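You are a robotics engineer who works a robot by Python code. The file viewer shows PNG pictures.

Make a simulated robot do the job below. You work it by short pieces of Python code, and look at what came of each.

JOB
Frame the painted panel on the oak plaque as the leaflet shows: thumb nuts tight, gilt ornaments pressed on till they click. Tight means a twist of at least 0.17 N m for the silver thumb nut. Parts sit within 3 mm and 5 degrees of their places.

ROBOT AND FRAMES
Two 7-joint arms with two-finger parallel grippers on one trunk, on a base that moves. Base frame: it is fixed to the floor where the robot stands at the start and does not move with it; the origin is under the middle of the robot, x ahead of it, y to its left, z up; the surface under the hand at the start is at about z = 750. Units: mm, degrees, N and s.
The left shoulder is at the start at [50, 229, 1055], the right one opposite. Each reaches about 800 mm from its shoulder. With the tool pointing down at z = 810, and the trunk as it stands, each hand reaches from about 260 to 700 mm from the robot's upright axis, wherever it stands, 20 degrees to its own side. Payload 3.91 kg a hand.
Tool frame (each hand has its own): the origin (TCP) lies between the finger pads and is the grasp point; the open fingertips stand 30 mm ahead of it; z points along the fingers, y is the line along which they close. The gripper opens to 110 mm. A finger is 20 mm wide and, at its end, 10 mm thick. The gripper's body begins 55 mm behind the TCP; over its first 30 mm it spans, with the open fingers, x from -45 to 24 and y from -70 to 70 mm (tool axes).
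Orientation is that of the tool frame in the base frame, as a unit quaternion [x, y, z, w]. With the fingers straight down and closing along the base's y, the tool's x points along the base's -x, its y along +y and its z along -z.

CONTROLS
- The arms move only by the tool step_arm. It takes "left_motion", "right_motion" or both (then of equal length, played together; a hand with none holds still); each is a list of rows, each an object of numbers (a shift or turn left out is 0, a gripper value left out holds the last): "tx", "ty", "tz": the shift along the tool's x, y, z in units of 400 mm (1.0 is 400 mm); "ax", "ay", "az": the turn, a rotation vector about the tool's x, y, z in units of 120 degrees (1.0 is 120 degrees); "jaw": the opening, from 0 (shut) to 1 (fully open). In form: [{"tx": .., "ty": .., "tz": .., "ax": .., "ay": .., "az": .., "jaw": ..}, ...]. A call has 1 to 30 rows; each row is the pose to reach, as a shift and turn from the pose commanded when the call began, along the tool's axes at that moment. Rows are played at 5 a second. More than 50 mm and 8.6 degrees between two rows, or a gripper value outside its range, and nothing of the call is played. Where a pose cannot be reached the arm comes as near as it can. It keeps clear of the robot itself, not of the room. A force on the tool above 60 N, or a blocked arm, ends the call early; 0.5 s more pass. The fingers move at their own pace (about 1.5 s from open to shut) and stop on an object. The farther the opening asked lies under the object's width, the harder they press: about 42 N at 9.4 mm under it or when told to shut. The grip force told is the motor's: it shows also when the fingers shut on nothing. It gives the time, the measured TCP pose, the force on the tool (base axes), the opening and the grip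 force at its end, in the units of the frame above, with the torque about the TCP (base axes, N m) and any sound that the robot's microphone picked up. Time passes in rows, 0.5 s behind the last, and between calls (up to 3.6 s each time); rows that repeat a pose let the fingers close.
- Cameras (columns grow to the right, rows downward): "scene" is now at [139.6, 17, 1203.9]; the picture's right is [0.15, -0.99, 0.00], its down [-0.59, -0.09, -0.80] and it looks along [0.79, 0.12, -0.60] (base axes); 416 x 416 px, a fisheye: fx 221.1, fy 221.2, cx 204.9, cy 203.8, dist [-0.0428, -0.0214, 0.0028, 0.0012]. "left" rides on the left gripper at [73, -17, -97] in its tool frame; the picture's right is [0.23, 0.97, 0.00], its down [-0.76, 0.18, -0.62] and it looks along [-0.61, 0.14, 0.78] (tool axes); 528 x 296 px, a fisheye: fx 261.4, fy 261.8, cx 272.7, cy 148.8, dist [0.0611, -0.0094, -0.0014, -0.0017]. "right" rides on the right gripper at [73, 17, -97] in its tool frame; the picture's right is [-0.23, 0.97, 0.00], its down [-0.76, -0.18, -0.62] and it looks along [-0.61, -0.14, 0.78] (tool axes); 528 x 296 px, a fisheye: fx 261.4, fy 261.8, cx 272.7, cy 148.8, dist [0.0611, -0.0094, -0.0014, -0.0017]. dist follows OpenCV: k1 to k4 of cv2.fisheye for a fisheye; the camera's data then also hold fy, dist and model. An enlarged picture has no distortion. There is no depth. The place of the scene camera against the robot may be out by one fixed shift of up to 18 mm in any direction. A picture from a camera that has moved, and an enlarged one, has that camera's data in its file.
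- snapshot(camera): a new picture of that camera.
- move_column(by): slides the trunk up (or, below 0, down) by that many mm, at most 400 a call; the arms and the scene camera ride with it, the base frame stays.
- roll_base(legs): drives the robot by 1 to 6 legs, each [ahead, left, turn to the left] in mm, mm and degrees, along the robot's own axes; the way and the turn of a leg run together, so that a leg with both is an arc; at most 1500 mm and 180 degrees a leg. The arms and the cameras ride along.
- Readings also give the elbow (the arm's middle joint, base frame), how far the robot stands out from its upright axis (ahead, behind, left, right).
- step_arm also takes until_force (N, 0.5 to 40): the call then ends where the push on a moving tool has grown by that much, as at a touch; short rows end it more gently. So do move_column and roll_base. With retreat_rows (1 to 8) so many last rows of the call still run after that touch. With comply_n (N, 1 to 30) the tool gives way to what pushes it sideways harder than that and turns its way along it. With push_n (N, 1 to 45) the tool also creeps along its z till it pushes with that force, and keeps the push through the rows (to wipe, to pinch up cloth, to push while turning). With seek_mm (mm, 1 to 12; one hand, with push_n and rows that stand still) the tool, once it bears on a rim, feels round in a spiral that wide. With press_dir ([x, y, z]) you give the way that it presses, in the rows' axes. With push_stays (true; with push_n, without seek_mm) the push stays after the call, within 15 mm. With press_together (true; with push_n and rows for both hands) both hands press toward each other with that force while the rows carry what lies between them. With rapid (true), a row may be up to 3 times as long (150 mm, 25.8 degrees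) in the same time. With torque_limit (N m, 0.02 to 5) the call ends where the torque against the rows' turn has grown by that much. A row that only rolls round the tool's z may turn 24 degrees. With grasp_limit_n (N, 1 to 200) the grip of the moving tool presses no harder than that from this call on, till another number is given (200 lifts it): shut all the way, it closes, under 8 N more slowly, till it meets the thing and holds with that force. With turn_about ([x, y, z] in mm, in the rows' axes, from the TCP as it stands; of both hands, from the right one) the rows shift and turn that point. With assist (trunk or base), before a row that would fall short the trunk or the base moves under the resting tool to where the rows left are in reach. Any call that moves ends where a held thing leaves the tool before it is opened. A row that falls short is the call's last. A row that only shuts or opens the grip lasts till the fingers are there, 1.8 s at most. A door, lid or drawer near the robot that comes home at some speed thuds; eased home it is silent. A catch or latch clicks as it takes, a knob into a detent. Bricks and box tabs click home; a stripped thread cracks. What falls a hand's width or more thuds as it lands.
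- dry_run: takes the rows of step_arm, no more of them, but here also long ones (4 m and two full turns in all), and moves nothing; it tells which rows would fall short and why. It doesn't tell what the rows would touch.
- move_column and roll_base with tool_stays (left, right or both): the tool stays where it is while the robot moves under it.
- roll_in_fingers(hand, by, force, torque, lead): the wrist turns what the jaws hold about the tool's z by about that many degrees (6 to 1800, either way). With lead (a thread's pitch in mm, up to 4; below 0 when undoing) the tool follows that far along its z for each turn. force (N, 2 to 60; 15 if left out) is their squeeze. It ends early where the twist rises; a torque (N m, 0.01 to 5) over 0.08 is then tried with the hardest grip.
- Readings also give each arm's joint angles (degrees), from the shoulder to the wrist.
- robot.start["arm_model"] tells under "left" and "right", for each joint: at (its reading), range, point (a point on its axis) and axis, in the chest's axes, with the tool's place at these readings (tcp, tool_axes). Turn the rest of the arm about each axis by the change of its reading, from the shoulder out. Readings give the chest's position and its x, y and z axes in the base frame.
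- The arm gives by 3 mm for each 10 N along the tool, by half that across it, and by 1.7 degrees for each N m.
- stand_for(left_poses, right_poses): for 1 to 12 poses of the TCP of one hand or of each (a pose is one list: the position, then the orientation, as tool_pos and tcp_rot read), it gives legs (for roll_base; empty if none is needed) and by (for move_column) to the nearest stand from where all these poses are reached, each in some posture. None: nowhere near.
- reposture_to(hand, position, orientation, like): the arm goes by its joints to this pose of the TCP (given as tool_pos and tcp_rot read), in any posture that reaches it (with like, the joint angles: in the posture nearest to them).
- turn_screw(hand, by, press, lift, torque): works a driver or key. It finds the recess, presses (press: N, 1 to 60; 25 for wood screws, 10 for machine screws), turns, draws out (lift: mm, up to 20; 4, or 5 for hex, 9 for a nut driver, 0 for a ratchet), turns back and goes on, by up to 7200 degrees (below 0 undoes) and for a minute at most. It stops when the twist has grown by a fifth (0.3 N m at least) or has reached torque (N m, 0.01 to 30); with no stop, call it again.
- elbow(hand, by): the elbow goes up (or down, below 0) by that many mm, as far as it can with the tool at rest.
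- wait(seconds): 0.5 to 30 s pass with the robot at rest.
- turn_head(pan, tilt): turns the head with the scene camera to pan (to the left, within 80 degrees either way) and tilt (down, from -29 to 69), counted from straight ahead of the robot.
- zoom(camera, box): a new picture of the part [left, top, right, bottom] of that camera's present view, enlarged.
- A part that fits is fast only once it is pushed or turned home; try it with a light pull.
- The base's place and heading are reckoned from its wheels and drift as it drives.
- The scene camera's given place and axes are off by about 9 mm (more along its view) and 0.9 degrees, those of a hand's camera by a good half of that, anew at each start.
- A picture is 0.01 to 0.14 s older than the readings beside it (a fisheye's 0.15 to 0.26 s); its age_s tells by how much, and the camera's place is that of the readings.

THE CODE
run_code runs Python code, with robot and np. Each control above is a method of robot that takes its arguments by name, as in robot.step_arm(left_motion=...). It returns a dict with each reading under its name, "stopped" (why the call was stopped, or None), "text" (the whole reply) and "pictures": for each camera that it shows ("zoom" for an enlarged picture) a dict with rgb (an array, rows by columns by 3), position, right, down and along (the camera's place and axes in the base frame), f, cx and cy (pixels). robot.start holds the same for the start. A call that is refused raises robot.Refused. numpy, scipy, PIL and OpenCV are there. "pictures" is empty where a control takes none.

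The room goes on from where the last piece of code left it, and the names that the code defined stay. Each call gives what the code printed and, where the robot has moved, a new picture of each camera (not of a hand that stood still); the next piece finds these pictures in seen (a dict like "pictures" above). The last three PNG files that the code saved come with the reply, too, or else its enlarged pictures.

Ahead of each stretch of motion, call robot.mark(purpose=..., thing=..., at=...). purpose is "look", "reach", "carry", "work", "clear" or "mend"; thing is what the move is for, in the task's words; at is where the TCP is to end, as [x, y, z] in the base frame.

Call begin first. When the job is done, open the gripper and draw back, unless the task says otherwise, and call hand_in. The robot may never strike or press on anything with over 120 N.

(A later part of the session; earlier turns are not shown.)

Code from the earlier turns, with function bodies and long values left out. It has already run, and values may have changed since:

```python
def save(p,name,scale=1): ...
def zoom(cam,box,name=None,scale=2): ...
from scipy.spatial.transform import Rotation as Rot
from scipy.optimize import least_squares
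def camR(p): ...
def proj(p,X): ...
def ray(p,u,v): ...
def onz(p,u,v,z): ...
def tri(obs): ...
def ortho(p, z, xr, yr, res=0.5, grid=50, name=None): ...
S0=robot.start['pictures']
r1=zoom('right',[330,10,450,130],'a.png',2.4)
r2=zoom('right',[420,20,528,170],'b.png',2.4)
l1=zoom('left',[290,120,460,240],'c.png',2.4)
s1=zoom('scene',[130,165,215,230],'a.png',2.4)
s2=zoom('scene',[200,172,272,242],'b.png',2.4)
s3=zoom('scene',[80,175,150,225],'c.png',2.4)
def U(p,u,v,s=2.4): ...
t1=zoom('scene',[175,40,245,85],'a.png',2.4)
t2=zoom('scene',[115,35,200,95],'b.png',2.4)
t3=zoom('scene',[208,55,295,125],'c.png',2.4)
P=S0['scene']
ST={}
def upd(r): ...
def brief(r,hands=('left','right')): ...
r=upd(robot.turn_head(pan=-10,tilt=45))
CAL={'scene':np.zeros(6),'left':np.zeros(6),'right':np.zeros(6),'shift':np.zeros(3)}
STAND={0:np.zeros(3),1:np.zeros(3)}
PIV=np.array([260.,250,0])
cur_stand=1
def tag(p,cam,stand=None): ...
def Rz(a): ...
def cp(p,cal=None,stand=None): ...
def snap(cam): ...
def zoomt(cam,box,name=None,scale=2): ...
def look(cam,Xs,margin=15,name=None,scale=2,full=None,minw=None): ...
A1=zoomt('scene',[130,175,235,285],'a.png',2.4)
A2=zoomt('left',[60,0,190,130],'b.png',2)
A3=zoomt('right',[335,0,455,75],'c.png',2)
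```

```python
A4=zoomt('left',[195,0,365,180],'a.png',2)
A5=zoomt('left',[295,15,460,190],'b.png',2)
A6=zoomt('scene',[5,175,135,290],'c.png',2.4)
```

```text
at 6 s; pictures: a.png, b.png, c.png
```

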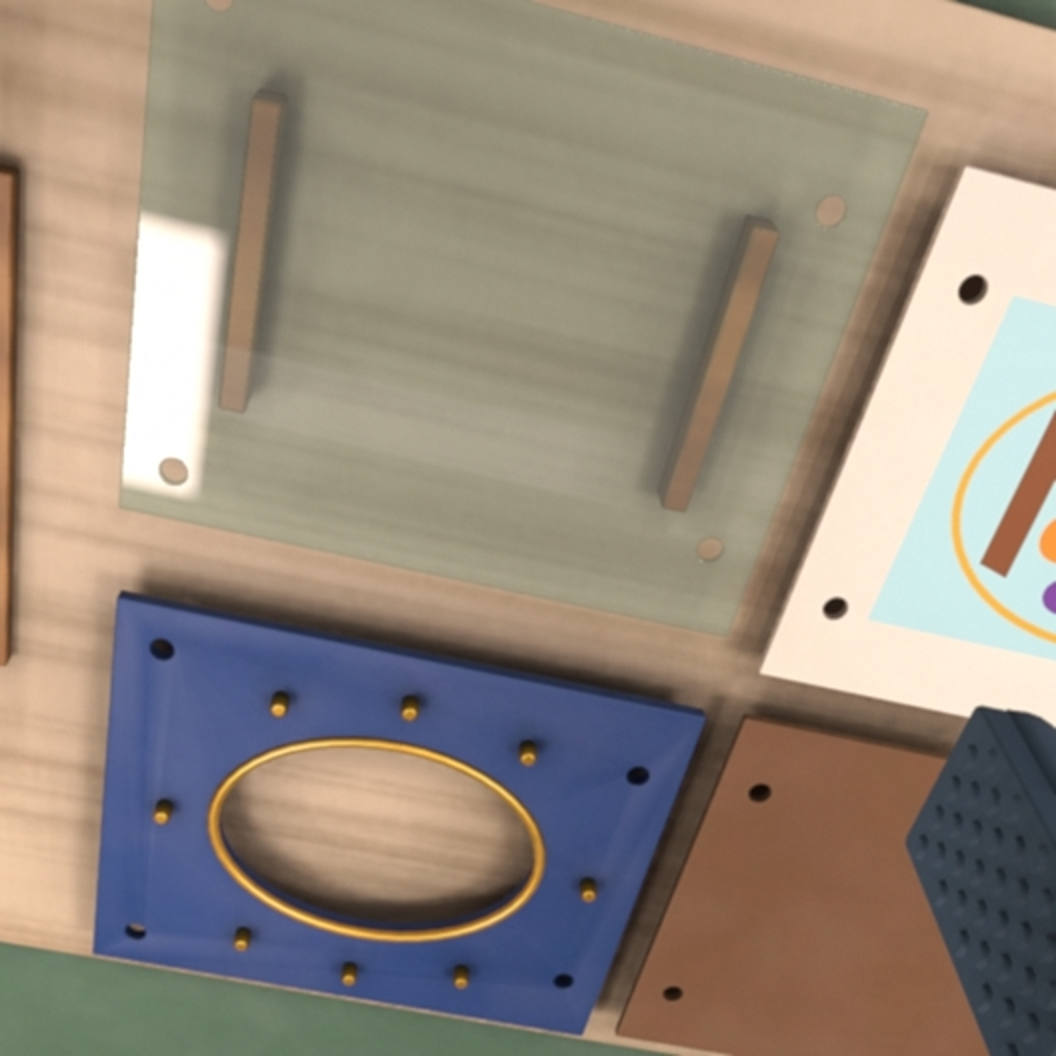

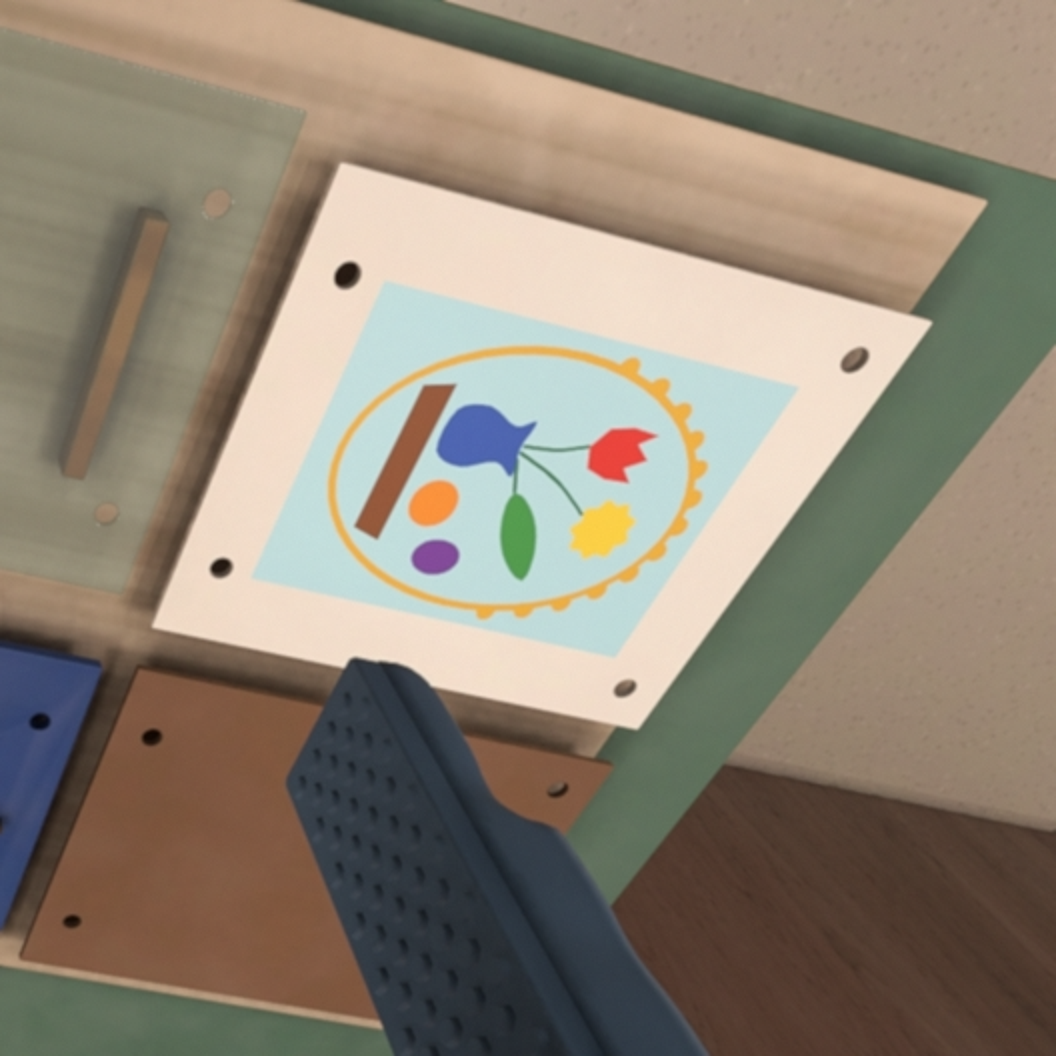

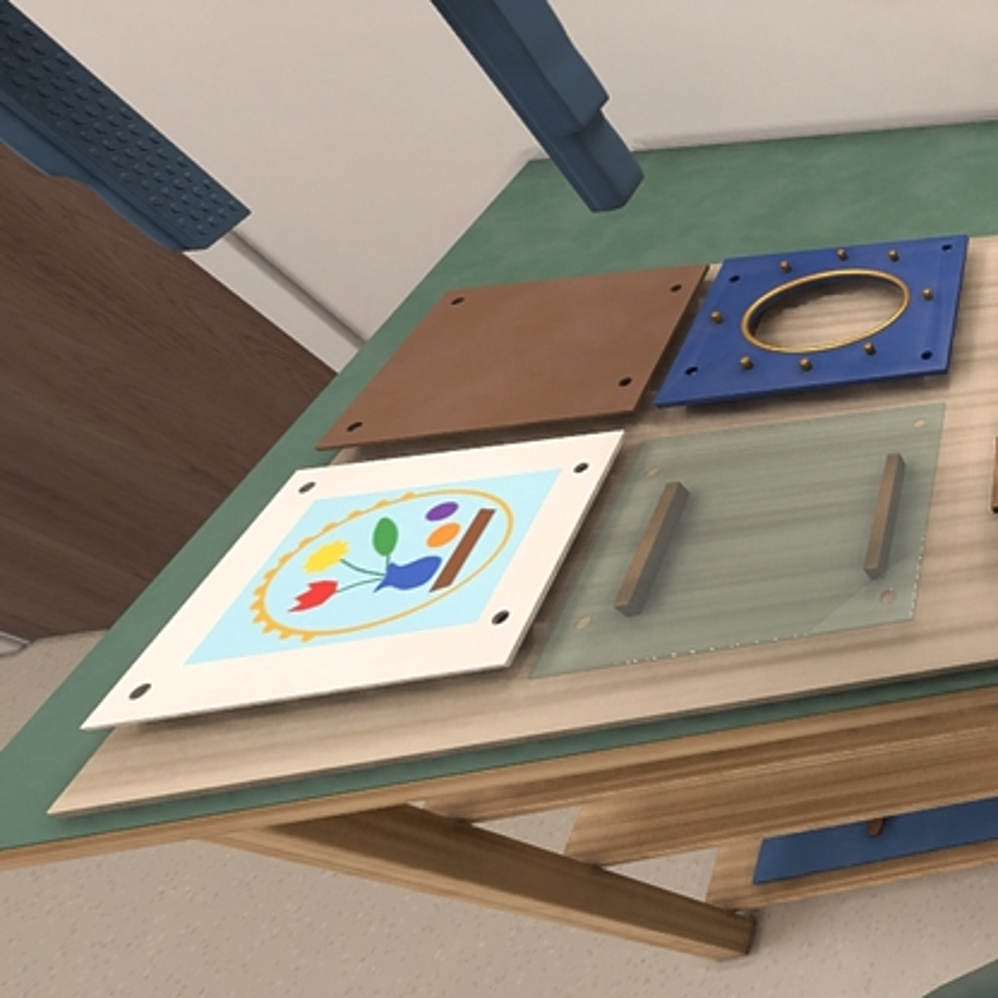

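```python
A7=zoomt('scene',[220,170,320,280],'a.png',2.4)
A8=zoomt('left',[0,0,85,135],'b.png',2)
A9=zoomt('right',[170,0,305,105],'c.png',2)
A10=zoomt('right',[455,0,528,85])
```

```text
at 6 s; pictures: a.png, b.png, c.png
```

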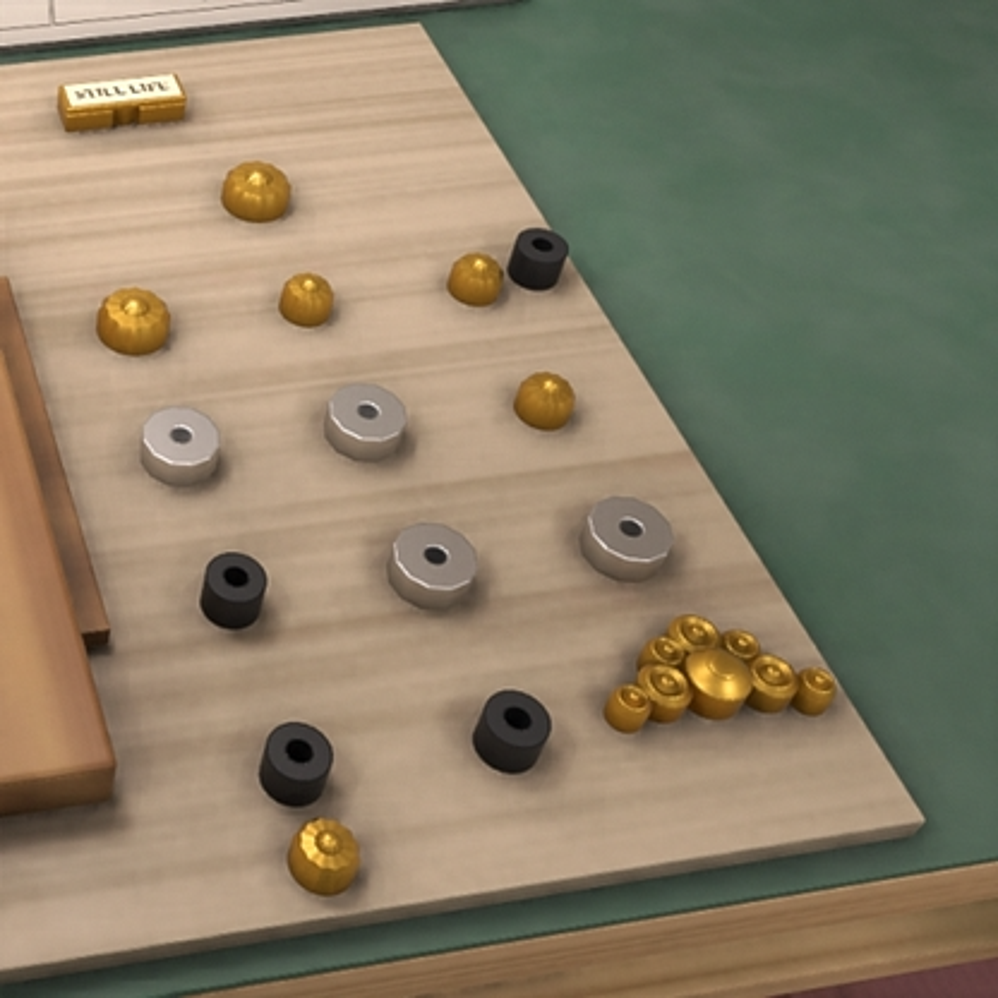

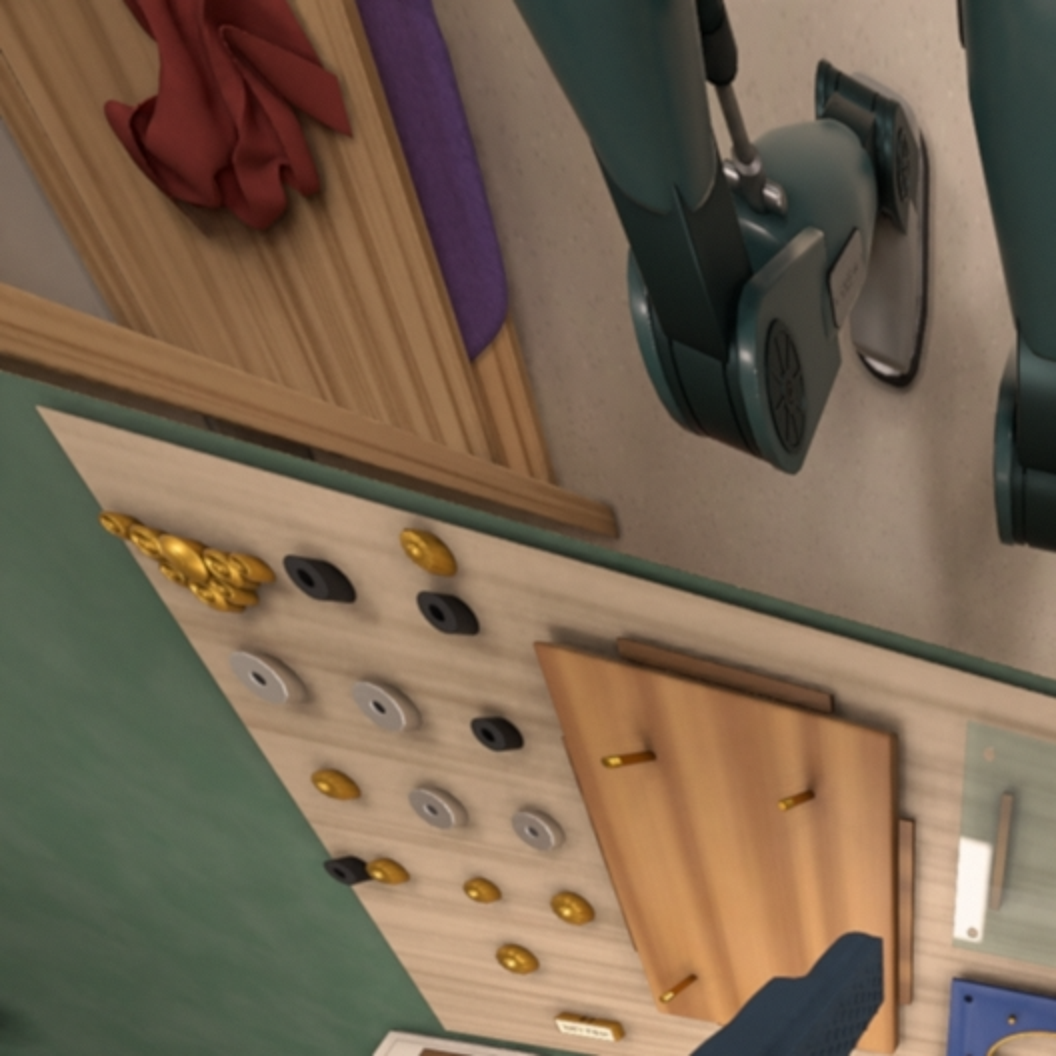

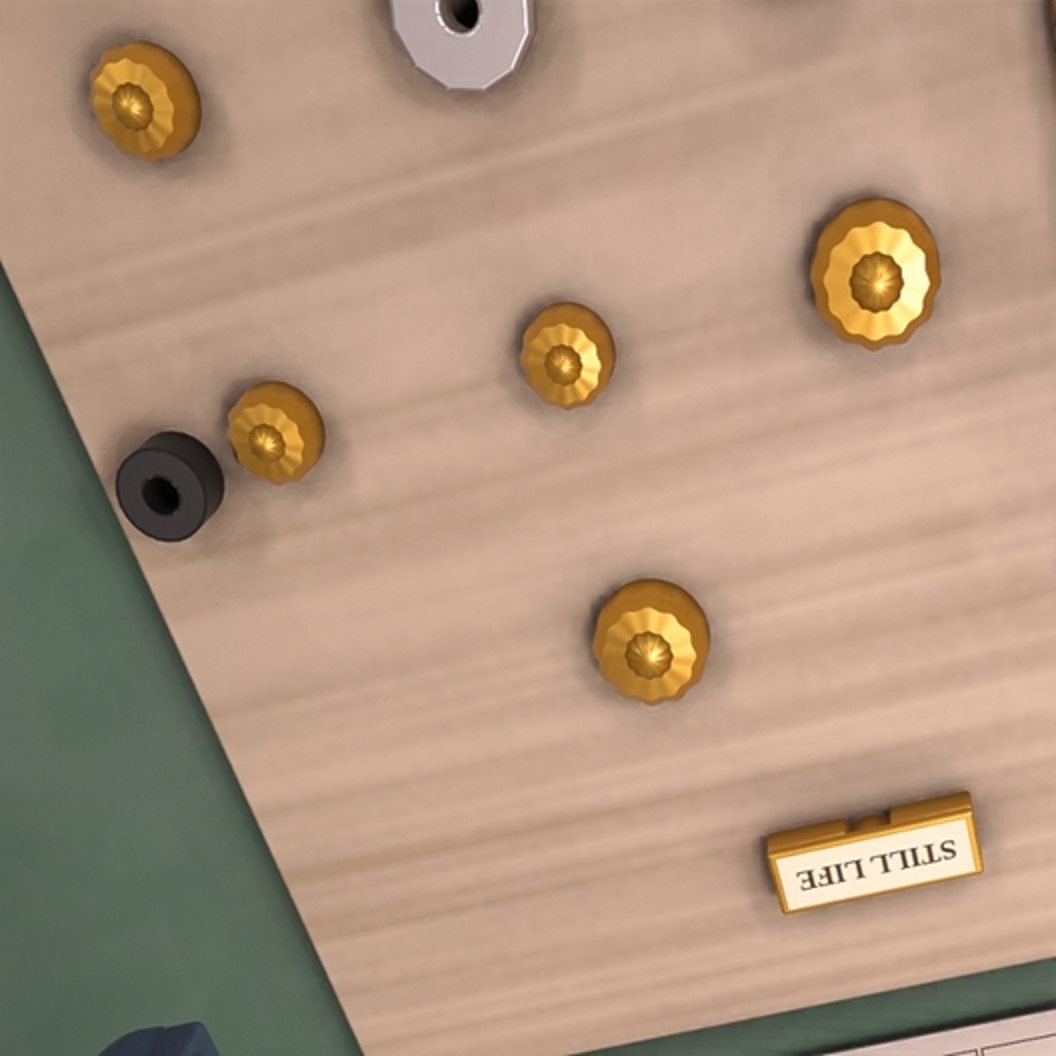

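```python
F1=zoomt('right',[140,95,228,183]);F2=zoomt('right',[335,55,423,143])
F3=zoomt('left',[115,55,203,143]);F4=zoomt('left',[330,100,418,188])
im=np.concatenate([np.concatenate([F1['rgb'],F2['rgb']],1),np.concatenate([F3['rgb'],F4['rgb']],1)],0)
g=(255*(im/255.)**0.6).astype(np.uint8)
save(g,'a.png',1)
save(A10,'b.png',2)
POSE1={h:(np.array(ST[h+'_tool_pos']),np.array(ST[h+'_tcp_rot']),ST[h+'_gripper_width']) for h in ('left','right')}
```

```text
at 6 s; pictures: a.png, b.png
```

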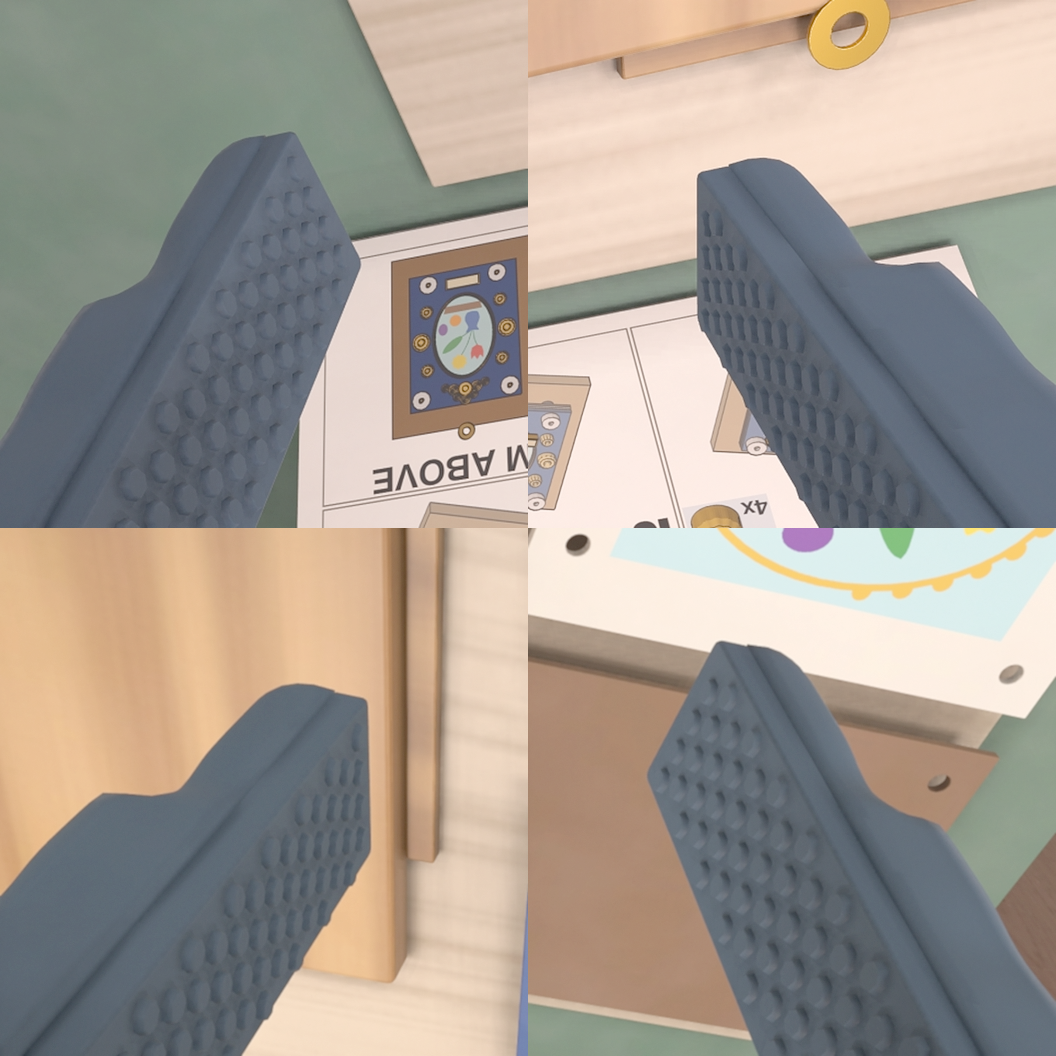

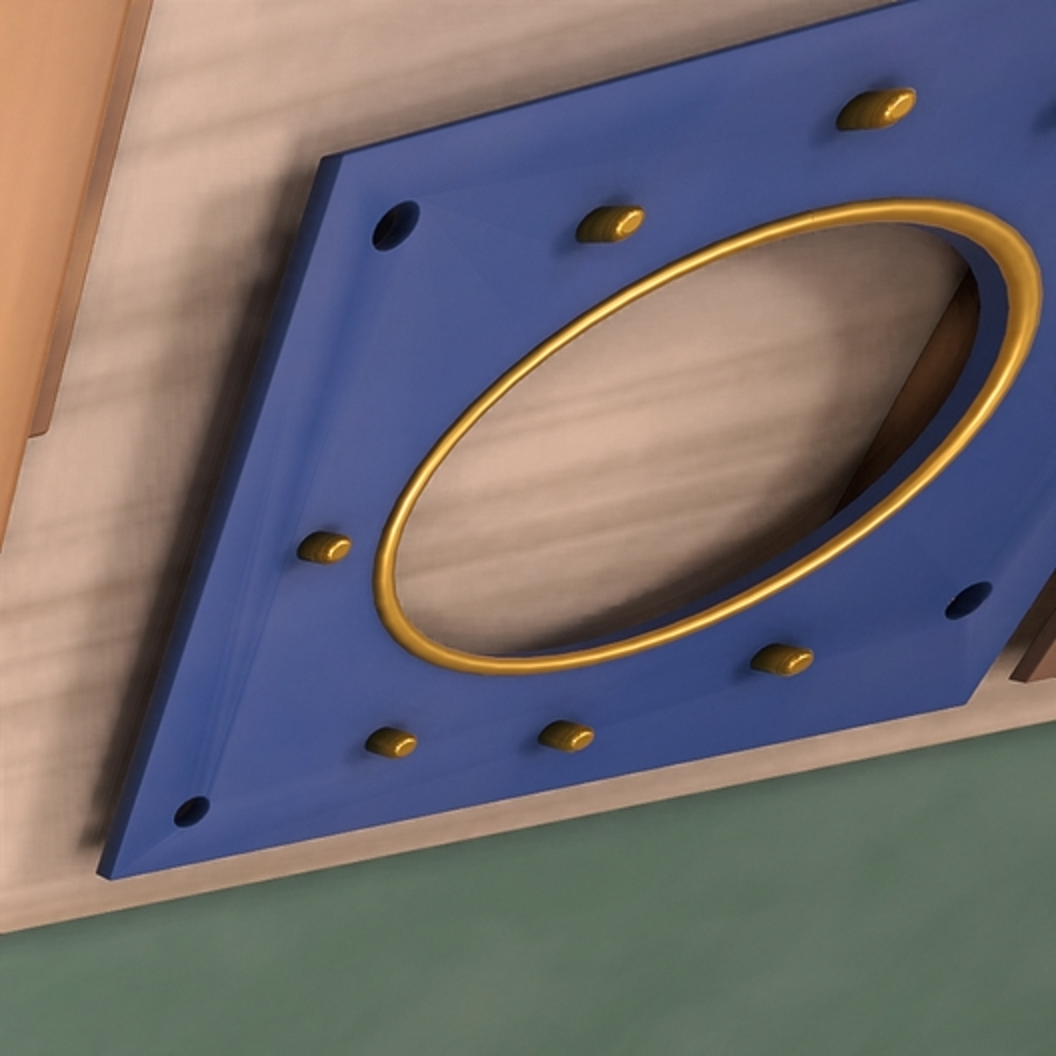

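```python
def mount(p,pos,q):
    R=Rot.from_quat(q).as_matrix(); return R.T@(p['position']-np.array(pos)), R.T@camR(p)
for h,pp in (('right',F1),('left',F3)):
    a=mount(S0[h],robot.start[h+'_tool_pos'],robot.start[h+'_tcp_rot']); b=mount(pp,*POSE1[h][:2])
    print(h,a[0],b[0]); print(np.round(a[1].T,4).tolist()); print(np.round(b[1].T,4).tolist())
OBS=[]
def ob(name,p,u,v,s,w=1.0): OBS.append((name,p,(u+.5)/s-.5,(v+.5)/s-.5,w))
for n,p,u,v,s in [
('stT_NR',s1,609,521,2.4),('stT_NL',s1,274,481,2.4),('stT_FL',s1,433,208,2.4),('stT_FR',s1,789,242,2.4),
('stT_NR',r2,709,621,2.4),('stT_NL',r2,1186,541,2.4),('stT_FL',r2,852,1079,2.4),('stT_FR',r2,408,1137,2.4),
('stT_NR',t3,525,610,2.4),('stT_NL',t3,248,513,2.4),('stT_FL',t3,436,283,2.4),('stT_FR',t3,758,379,2.4),
('stT_NR',A1,697,538,2.4),('stT_NL',A1,301,591,2.4),('stT_FL',A1,259,158,2.4),('stT_FR',A1,654,115,2.4),
('stT_NR',A2,250,266,2),('stT_NL',A2,701,375,2),('stT_FR',A2,395,868,2),
('stT_FL',A3,849,413,2),('stT_FR',A3,163,579,2),
('stB_NR',A1,698,631,2.4),('stB_NL',A1,326,683,2.4),('stB_FL',A1,280,251,2.4),('stB_FR',A1,658,208,2.4),
('stB_FL',A3,729,381,2),('stB_FR',A3,112,533,2),('stB_NL',A2,770,348,2),('stB_NR',A2,366,248,2),
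('stB_NR',s1,618,637,2.4),('stB_NR',r2,574,570,2.4),('stB_NL',s1,294,595,2.4),('stB_NL',r2,1002,494,2.4),
('ring',s1,659,256,2.4),('ring',r2,463,1151,2.4),('ring',A1,461,125,2.4),('ring',A3,396,710,2),('ring',t3,619,386,2.4),
('sp_1',s2,142,732,2.4),('sp_1',r1,1040,478,2.4),('sp_2',s2,427,770,2.4),('sp_2',r1,673,547,2.4),('sp_3',s2,186,568,2.4),('sp_3',r1,962,788,2.4),('sp_4',s2,831,355,2.4),
('sp_1',A7,298,750,2.4),('sp_2',A7,517,717,2.4),('sp_3',A7,236,576,2.4),('sp_4',A7,542,244,2.4),('sp_4',A9,160,495,2),
('sp_1',A8,436,612,2),('sp_2',A8,305,578,2),('sp_3',A8,488,734,2),
('nut_1',s2,451,613,2.4),('nut_1',r1,623,838,2.4),('nut_2',s2,226,436,2.4),('nut_2',r1,890,1038,2.4),('nut_3',s2,474,466,2.4),('nut_4',s2,725,648,2.4),
('nut_1',A7,435,555,2.4),('nut_2',A7,181,435,2.4),('nut_3',A7,368,411,2.4),('nut_4',A7,631,528,2.4),('nut_2',A2,65,442,2),('nut_3',A9,461,12,2),
('nut_1',A8,379,707,2),('nut_3',A8,431,809,2),('nut_4',A8,259,679,2),
('blue_NR',s1,125,327,2.4),('blue_NR',r2,1172,867,2.4),('blue_FR',s1,268,165,2.4),('blue_FR',r2,932,1167,2.4),
('blue_NR',t1,636,687,2.4),('blue_FR',t1,828,514,2.4),('blue_NL',t1,215,525,2.4),('blue_FL',t1,382,401,2.4),
('blue_NR',A4,162,649,2),('blue_FR',A4,136,931,2),('blue_NL',A4,638,775,2),('blue_FL',A4,563,981,2),
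('blue_NR',A6,926,355,2.4),('blue_FR',A6,947,247,2.4),('blue_NL',A6,691,371,2.4),('blue_FL',A6,734,279,2.4),
('blue_NR',A10,396,226,2),('blue_FR',A10,192,812,2),('blue_FL',A10,968,600,2),
('paint_NR',A5,347,275,2),('paint_FR',A5,221,567,2),('paint_NL',A5,854,360,2),('paint_FL',A5,625,688,2),
('paint_NR',A6,500,617,2.4),('paint_FR',A6,581,468,2.4),('paint_NL',A6,140,691,2.4),('paint_FL',A6,307,487,2.4),
('paint_NR',t2,565,745,2.4),('paint_FR',t2,709,643,2.4),('paint_NL',t2,263,651,2.4),('paint_FL',t2,451,537,2.4),
('brown_NR',A5,152,737,2),('brown_FR',A5,72,921,2),('brown_NL',A5,557,789,2),
('brown_NR',A6,625,381,2.4),('brown_FR',A6,676,288,2.4),('brown_NL',A6,354,427,2.4),('brown_FL',A6,457,301,2.4),
('brown_NR',t2,803,573,2.4),('brown_FR',t2,924,488,2.4),('brown_NL',t2,516,495,2.4),('brown_FL',t2,674,398,2.4),
('glass_FR',A4,174,470,2),('glass_NL',A4,831,211,2),('glass_FL',A4,710,549,2),('glass_NR',l1,216,512,2.4),
('glass_NR',A6,888,596,2.4),('glass_FR',A6,920,423,2.4),('glass_NL',A6,584,622,2.4),('glass_FL',A6,653,470,2.4),
('board_NR',A7,924,820,2.4),('board_FR',A7,421,23,2.4),('board_NR',r1,76,408,2.4),('board_FR',s2,879,121,2.4),('board_FR',F1,434,186,1),('board_NR',A8,37,407,2),
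('board_NL',A6,48,811,2.4),('board_NL',A5,987,201,2),('board_NL',l1,1222,616,2.4),('board_NL',t2,172,733,2.4),
]: ob(n,p,u,v,s)
# fingertip pad corners: (picture,u,v,hand,sign x,sign y,width)
FOBS=[(F1,293,131,'right',1,-1,110),(F1,362,264,'right',-1,-1,110),(F2,697-528,172,'right',1,1,110),(F2,698-528,324,'right',-1,1,110),
      (F3,367,698-528,'left',1,-1,109.8),(F3,371,848-528,'left',-1,-1,109.8),(F4,718-528,640-528,'left',1,1,109.8),(F4,646-528,775-528,'left',-1,1,109.8)]
```

```text
right [ 71.9   15.41 -96.03] [ 73.05  18.44 -96.7 ]
[[-0.2269, 0.974, -0.0015], [-0.7629, -0.1787, -0.6213], [-0.6054, -0.1397, 0.7835]]
[[-0.2275, 0.9737, 0.0013], [-0.7618, -0.1771, -0.6231], [-0.6066, -0.1427, 0.7821]]
left [ 74.29 -16.89 -96.88] [ 71.56 -18.52 -97.13]
[[0.227, 0.9739, -0.0019], [-0.761, 0.1762, -0.6244], [-0.6078, 0.1432, 0.7811]]
[[0.2284, 0.9736, -0.0017], [-0.7615, 0.1775, -0.6235], [-0.6065, 0.1438, 0.782]]
at 6 s; pictures: none, as the robot has not moved
```

```python
for a,b,c in ((S0['right'],S0['left'],S0['scene']),(F1,F3,A1)):
    d=a['position']-b['position']; print(d,np.linalg.norm(d), camR(b).T@d, np.degrees(Rot.from_matrix(camR(b).T@camR(a)).as_rotvec()))
print(r1['position'],r2['position'],l1['position'],S0['right']['position'],S0['left']['position'])
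print(A3['position'],A9['position'],F1['position'],seen['right']['position'],A2['position'],seen['left']['position'])
print(ST['right_tool_pos'],ST['left_tool_pos'])
print(s1['position'],t1['position'],A1['position'])
```

```text
[ 165.9 -356.1  -20.1] 393.36246643522054 [-384.43   50.31   66.42] [  0.06 -16.27  20.58]
[ 150.3 -359.5  -19.5] 390.1417562886598 [-381.59   48.99   64.93] [  0.02 -16.38  20.64]
[ 471.3 -143.6 1137. ] [ 471.3 -143.6 1137. ] [ 305.4  212.5 1157.1] [ 471.3 -143.6 1137. ] [ 305.4  212.5 1157.1]
[ 725.6   88.  1137.7] [ 725.6   88.  1137.7] [ 725.6   88.  1137.7] [ 725.6   88.  1137.7] [ 575.3  447.5 1157.2] [ 575.3  447.5 1157.2]
[797.9, 66.8, 1041.0] [647.5, 462.9, 1060.0]
[ 139.6   17.  1203.9] [  97.5   39.5 1161.5] [ 390.9  224.5 1188.4]
at 6 s; pictures: none, as the robot has not moved
```

```python
def nominal(h):
    s=1 if h=='right' else -1
    r=np.array([-17.*s,73,0]); r/=np.linalg.norm(r)
    hz=np.array([-73.,-17*s,0]); hz/=np.linalg.norm(hz)
    a=hz*0.6225+np.array([0,0,0.7826]); a/=np.linalg.norm(a)
    return np.array([73.,17*s,-97]),np.stack([r,np.cross(a,r),a],1)
def toolcam(p,cal=None):
    """the picture's camera in the tool frame"""
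    cal=cal or CAL; pos,R=nominal(p['cam']); d=cal[p['cam']]
    pos=pos+R@d[:3]; R=R@Rot.from_rotvec(np.radians(d[3:])).as_matrix()
    q=dict(p); q.update(position=pos,right=R[:,0],down=R[:,1],along=R[:,2]); return q
def vkey(p): return (p['cam'],)+tuple(np.round(p['position'],1))
LM={}; ZG={}; VN={}; FING=np.array([10.,30.,0.])
def lmkey(n):
    g,i=n.split('_') if '_' in n else (n,'')
    return (('st' if g in('stT','stB') else g)+'_'+i), g
def L(n):
    k,g=lmkey(n); return np.array([*LM[k],ZG[g]])
ZPRIOR={}
def BA(verbose=True,thr=2.5):
    global FING
    for n,p,u,v,w in OBS:
        k,g=lmkey(n)
        if g not in ZG: ZG[g]=820. if g=='stT' else 775.
        if k not in LM: LM[k]=onz(cp(p),u,v,ZG[g])[:2]
        if vkey(p) not in VN: VN[vkey(p)]=np.zeros(6)
    ks=list(LM);gs=list(ZG);vs=list(VN);ss=[s for s in STAND if s!=1]
    x0=np.concatenate([CAL['scene'],CAL['left'],CAL['right'],CAL['shift'],FING]+[STAND[s] for s in ss]+[LM[k] for k in ks]+[[ZG[g] for g in gs]]+[VN[v] for v in vs])
    pics={}
    for i,(n,p,u,v,w) in enumerate(OBS): pics.setdefault(id(p),[p,[]])[1].append(i)
    def unpack(x):
        cal={'scene':x[:6],'left':x[6:12],'right':x[12:18],'shift':x[18:21]}; fg=x[21:24]; i=24
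        st={1:np.zeros(3)}
        for s in ss: st[s]=x[i:i+3]; i+=3
        lm={}
        for k in ks: lm[k]=x[i:i+2]; i+=2
        zg=dict(zip(gs,x[i:i+len(gs)])); i+=len(gs)
        vn={}
        for v in vs: vn[v]=x[i:i+6]; i+=6
        return cal,fg,st,lm,zg,vn
    UV=np.array([[o[2],o[3]] for o in OBS]); KG=[lmkey(o[0]) for o in OBS]; W=np.array([o[4] for o in OBS])
    def res(x,split=False):
        cal,fg,st,lm,zg,vn=unpack(x); e=np.zeros((len(OBS),2))
        for p,idx in pics.values():
            q=cp(p,cal,st); d=vn[vkey(p)]; q['position']=q['position']+d[:3]
            Q=Rot.from_rotvec(np.radians(d[3:])).as_matrix()
            for a in('right','down','along'): q[a]=Q@q[a]
            e[idx]=proj(q,[[*lm[KG[i][0]],zg[KG[i][1]]] for i in idx])-UV[idx]
        ef=np.array([proj(toolcam(p,cal),[sx*fg[0],sy*(w/2+fg[2]),fg[1]])[0]-[u,v] for p,u,v,h,sx,sy,w in FOBS])
        if split: return e,ef
        pr=[cal['scene'][:3]/6,cal['scene'][3:]/0.6,cal['shift']/8]+[np.r_[cal[h][:3]/3,cal[h][3:]/0.4] for h in('left','right')]
        pr+=[(fg-[10,30,0])/[1,0.5,0.4]]+[st[s]/[6,6,0.6] for s in ss]+[vn[v]/[1,1,1,.1,.1,.1] for v in vs]
        pr+=[np.array([(zg[g]-z)/s]) for g,(z,s) in ZPRIOR.items()]
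        return np.concatenate([(e*W[:,None]).ravel()/0.6,ef.ravel()/1.5]+pr)
    sol=least_squares(res,x0,loss='soft_l1',f_scale=2,x_scale='jac',max_nfev=40)
    cal,fg,st,lm,zg,vn=unpack(sol.x); CAL.update(cal); FING=fg; STAND.update(st); LM.update(lm); ZG.update(zg); VN.update(vn)
    e,ef=res(sol.x,True)
    if verbose:
        C=np.sqrt(np.diag(np.linalg.pinv(sol.jac.T@sol.jac))); scal,sfg,sst,slm,szg,svn=unpack(C)
        print('rms px',np.sqrt((e**2).mean()),'finger',np.sqrt((ef**2).mean()),fg)
        for k in cal: print(k,cal[k],'+-',scal[k])
        print('stands',st); print({g:(round(zg[g],1),round(szg[g],1)) for g in gs})
        print('bad',[(OBS[i][0],OBS[i][1]['cam'],e[i].round(1).tolist()) for i in range(len(OBS)) if np.abs(e[i]).max()>thr])
        print('view noise',[(v[0],vn[v].round(1).tolist()) for v in vs][-8:])
import time; t=time.time(); BA(); print(time.time()-t)
for k in LM: print(k,LM[k])
```

```text
rms px 0.2821134361133997 finger 1.0887229520978607 [ 9.53 30.16 -0.19]
scene [-3.6   3.89  0.97  0.36 -0.66 -0.37] +- [2.89 2.88 3.12 0.08 0.1  0.09]
left [ 2.18  1.47  0.7  -0.09 -0.1  -0.02] +- [0.34 0.47 1.09 0.12 0.11 0.08]
right [-0.65  3.25 -8.47 -0.01 -0.41 -0.19] +- [0.31 0.48 1.15 0.12 0.1  0.08]
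shift [ 9.28  4.13 -2.66] +- [2.63 2.96 3.7 ]
stands {1: array([0., 0., 0.]), 0: array([-3.29, -3.08,  0.1 ])}
{'stT': (np.float64(816.6), np.float64(1.7)), 'stB': (np.float64(777.3), np.float64(1.8)), 'ring': (np.float64(777.6), np.float64(1.9)), 'sp': (np.float64(771.2), np.float64(1.9)), 'nut': (np.float64(767.9), np.float64(1.9)), 'blue': (np.float64(776.5), np.float64(1.9)), 'paint': (np.float64(775.3), np.float64(1.9)), 'brown': (np.float64(775.1), np.float64(2.0)), 'glass': (np.float64(772.4), np.float64(2.1)), 'board': (np.float64(756.7), np.float64(1.9))}
bad []
view noise [('scene', [0.0, 0.1, 0.3, -0.0, 0.0, 0.0]), ('right', [-0.1, 0.6, -0.2, 0.0, 0.0, 0.0]), ('scene', [0.0, -0.4, -0.2, 0.1, -0.1, -0.1]), ('scene', [0.1, 0.4, -0.1, -0.0, 0.1, 0.1]), ('left', [-0.5, 0.1, 0.2, 0.0, 0.0, -0.0]), ('right', [0.5, -0.4, -0.2, -0.0, -0.0, -0.0]), ('left', [-0.1, -0.3, 0.2, -0.0, -0.0, 0.0])]
16.570610523223877
st_NR [663.64 184.89]
st_NL [667.14 280.56]
st_FL [826.45 286.85]
st_FR [822.08 167.39]
ring_ [875.1  225.23]
sp_1 [615.36  84.76]
sp_2 [613.2   23.05]
sp_3 [673.02  82.79]
sp_4 [786.53 -68.56]
nut_1 [670.83  21.19]
nut_2 [730.67  80.76]
nut_3 [728.6   19.28]
nut_4 [668.7  -40.75]
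blue_NR [800.2  389.55]
blue_FR [919.84 385.38]
blue_NL [817.74 548.7 ]
blue_FL [913.52 545.13]
paint_NR [651.41 596.02]
paint_FR [746.66 592.5 ]
paint_NL [645.14 755.65]
paint_FL [764.36 751.33]
brown_NR [817.55 591.71]
brown_FR [912.76 588.11]
brown_NL [810.89 751.07]
brown_FL [930.19 747.34]
glass_FR [743.03 389.73]
glass_NL [641.03 553.21]
glass_FL [737.02 549.78]
glass_NR [623.9  394.74]
board_NR [569.82 -77.4 ]
board_FR [937.21 -90.69]
board_NL [600.4  778.19]
at 6 s; pictures: none, as the robot has not moved
```

```python
from scipy.spatial.transform import Slerp
R0=Rot.from_quat([0,1,0,0])
def down(psi): return Rot.from_euler('z',psi,degrees=True)*R0
def meas(h): return np.array(ST[h+'_tool_pos'],float),Rot.from_quat(ST[h+'_tcp_rot'])
CMD={h:list(meas(h)) for h in('left','right')}; JAW={'left':1.0,'right':1.0}
def resync(h,k=1.0):
    p,R=meas(h); CMD[h][0]=CMD[h][0]+k*(p-CMD[h][0]); CMD[h][1]=Rot.from_rotvec(k*(R*CMD[h][1].inv()).as_rotvec())*CMD[h][1]
def dense(h,wps,blend=35):
    P=[CMD[h][0]];Rs=[CMD[h][1]];J=[JAW[h]]
    for w in wps:
        P.append(np.array(w[0],float)); Rs.append(w[1] if len(w)>1 and w[1] is not None else Rs[-1]); J.append(w[2]/110. if len(w)>2 and w[2] is not None else J[-1])
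    P=np.array(P);n=len(P); t=np.linspace(0,n-1,(n-1)*200+1)
    X=np.stack([np.interp(t,range(n),P[:,i]) for i in range(3)],1)
    for i in range(1,n-1):
        la=np.linalg.norm(P[i]-P[i-1]);lb=np.linalg.norm(P[i+1]-P[i])
        if min(la,lb)<1e-6: continue
        a=min(0.5,blend/la);b=min(0.5,blend/lb); m=(t>=i-a)&(t<=i+b)
        u=np.where(t[m]<i,0.5*(t[m]-(i-a))/a,0.5+0.5*(t[m]-i)/b)[:,None]
        X[m]=(1-u)**2*(P[i]+a*(P[i-1]-P[i]))+2*u*(1-u)*P[i]+u**2*(P[i]+b*(P[i+1]-P[i]))
    return X,Slerp(range(n),Rot.concatenate(Rs))(t),np.interp(t,range(n),J)
def ease(N):
    v=np.minimum(np.minimum((np.arange(N)+1)/2.2,(N-np.arange(N))/2.8),1); return np.cumsum(v)/v.sum(),v.sum()
def plan(h,wps,v=40,w=7.5,N=None,blend=35):
    X,Rs,J=dense(h,wps,blend)
    ds=np.maximum(np.linalg.norm(np.diff(X,axis=0),axis=1)/v,np.degrees((Rs[1:]*Rs[:-1].inv()).magnitude())/w)+1e-9
    s=np.r_[0,np.cumsum(ds)]
    if N is None:
        N=1
        while ease(N)[1]<s[-1] and (N>1 or s[-1]>0.3): N+=1
    idx=np.clip(np.searchsorted(s,ease(N)[0]*s[-1]),0,len(s)-1); idx[-1]=len(s)-1
    return [(X[i],Rs[int(i)],J[i]) for i in idx]
def torows(h,poses,jaw=True):
    p0,Q=CMD[h]; rows=[]
    for p,R,j in poses:
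        t=Q.inv().apply(p-p0)/400; a=np.degrees((Q.inv()*R).as_rotvec())/120
        d=dict(zip(('tx','ty','tz','ax','ay','az'),map(float,np.r_[t,a])))
        if abs(j-JAW[h])>1e-6 or any('jaw' in r for r in rows): d['jaw']=float(np.clip(j,0,1))
        rows.append(d)
    return rows
def play(poses,quiet=False,**kw):
    n=max(len(v) for v in poses.values()); r=None
    for i in range(0,n,30):
        args={h+'_motion':torows(h,v[i:i+30]) for h,v in poses.items()}
        r=upd(robot.step_arm(**args,**kw))
        for h,v in poses.items():
            e=v[i:i+30][-1]; CMD[h]=[np.array(e[0]),e[1]]; JAW[h]=e[2]
            err=meas(h)[0]-e[0]
            if r['stopped'] or np.linalg.norm(err)>3.5 or 'push_n' in kw or 'comply_n' in kw: resync(h)
            else: resync(h,0.3)
        if r['stopped']: break
    if not quiet: brief(r,list(poses))
    return r
def go(h,wps,v=40,w=7.5,blend=35,hold=0,quiet=False,**kw):
    ps=plan(h,wps,v,w,blend=blend); ps+= [ps[-1]]*hold
    return play({h:ps},quiet,**kw)
def go2(wl,wr,v=40,w=7.5,blend=35,hold=0,quiet=False,**kw):
    N=max(len(plan('left',wl,v,w,blend=blend)),len(plan('right',wr,v,w,blend=blend)))
    d={h:plan(h,x,v,w,N,blend) for h,x in(('left',wl),('right',wr))}
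    for h in d: d[h]+=[d[h][-1]]*hold
    return play(d,quiet,**kw)
def grip(h,width,quiet=False,**kw): return play({h:[(CMD[h][0],CMD[h][1],width/110.)]},quiet,**kw)
def dry(h,poses):
    r=robot.dry_run(**{h+'_motion':torows(h,[(np.array(p,float),R,JAW[h]) for p,R in poses])}); print(r['text']); return r
PSI=-2.1
dry('right',[([673,83,850],down(PSI)),([673,83,790],down(PSI)),([673,83,880],down(PSI)),([826.5,287,880],down(PSI)),([826.5,287,810],down(PSI)),([826.5,287,880],down(PSI)),([615,85,790],down(PSI)),([787,-68,850],down(PSI+80)),([787,-68,790],down(PSI+80)),([822,167,860],down(PSI)),([892,50,790],down(PSI))])
```

```text
every row is in reach
at 6 s; pictures: scene
```

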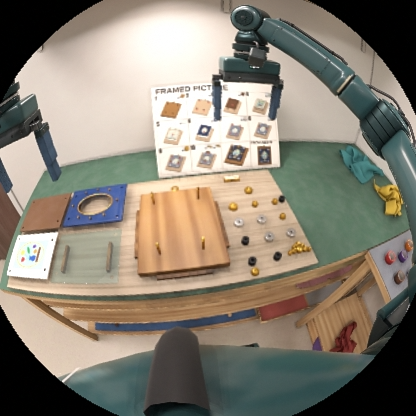

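```python
a=zoomt('right',[195,122,300,180]); save(a['rgb'][::-1,::-1],'a.png',2.2)
b=zoomt('right',[195,128,240,175]); save(b['rgb'][::-1,::-1],'b.png',2)
c=zoomt('scene',[152,88,282,178],'c.png',2.6)
```

```text
at 6 s; pictures: a.png, b.png, c.png
```

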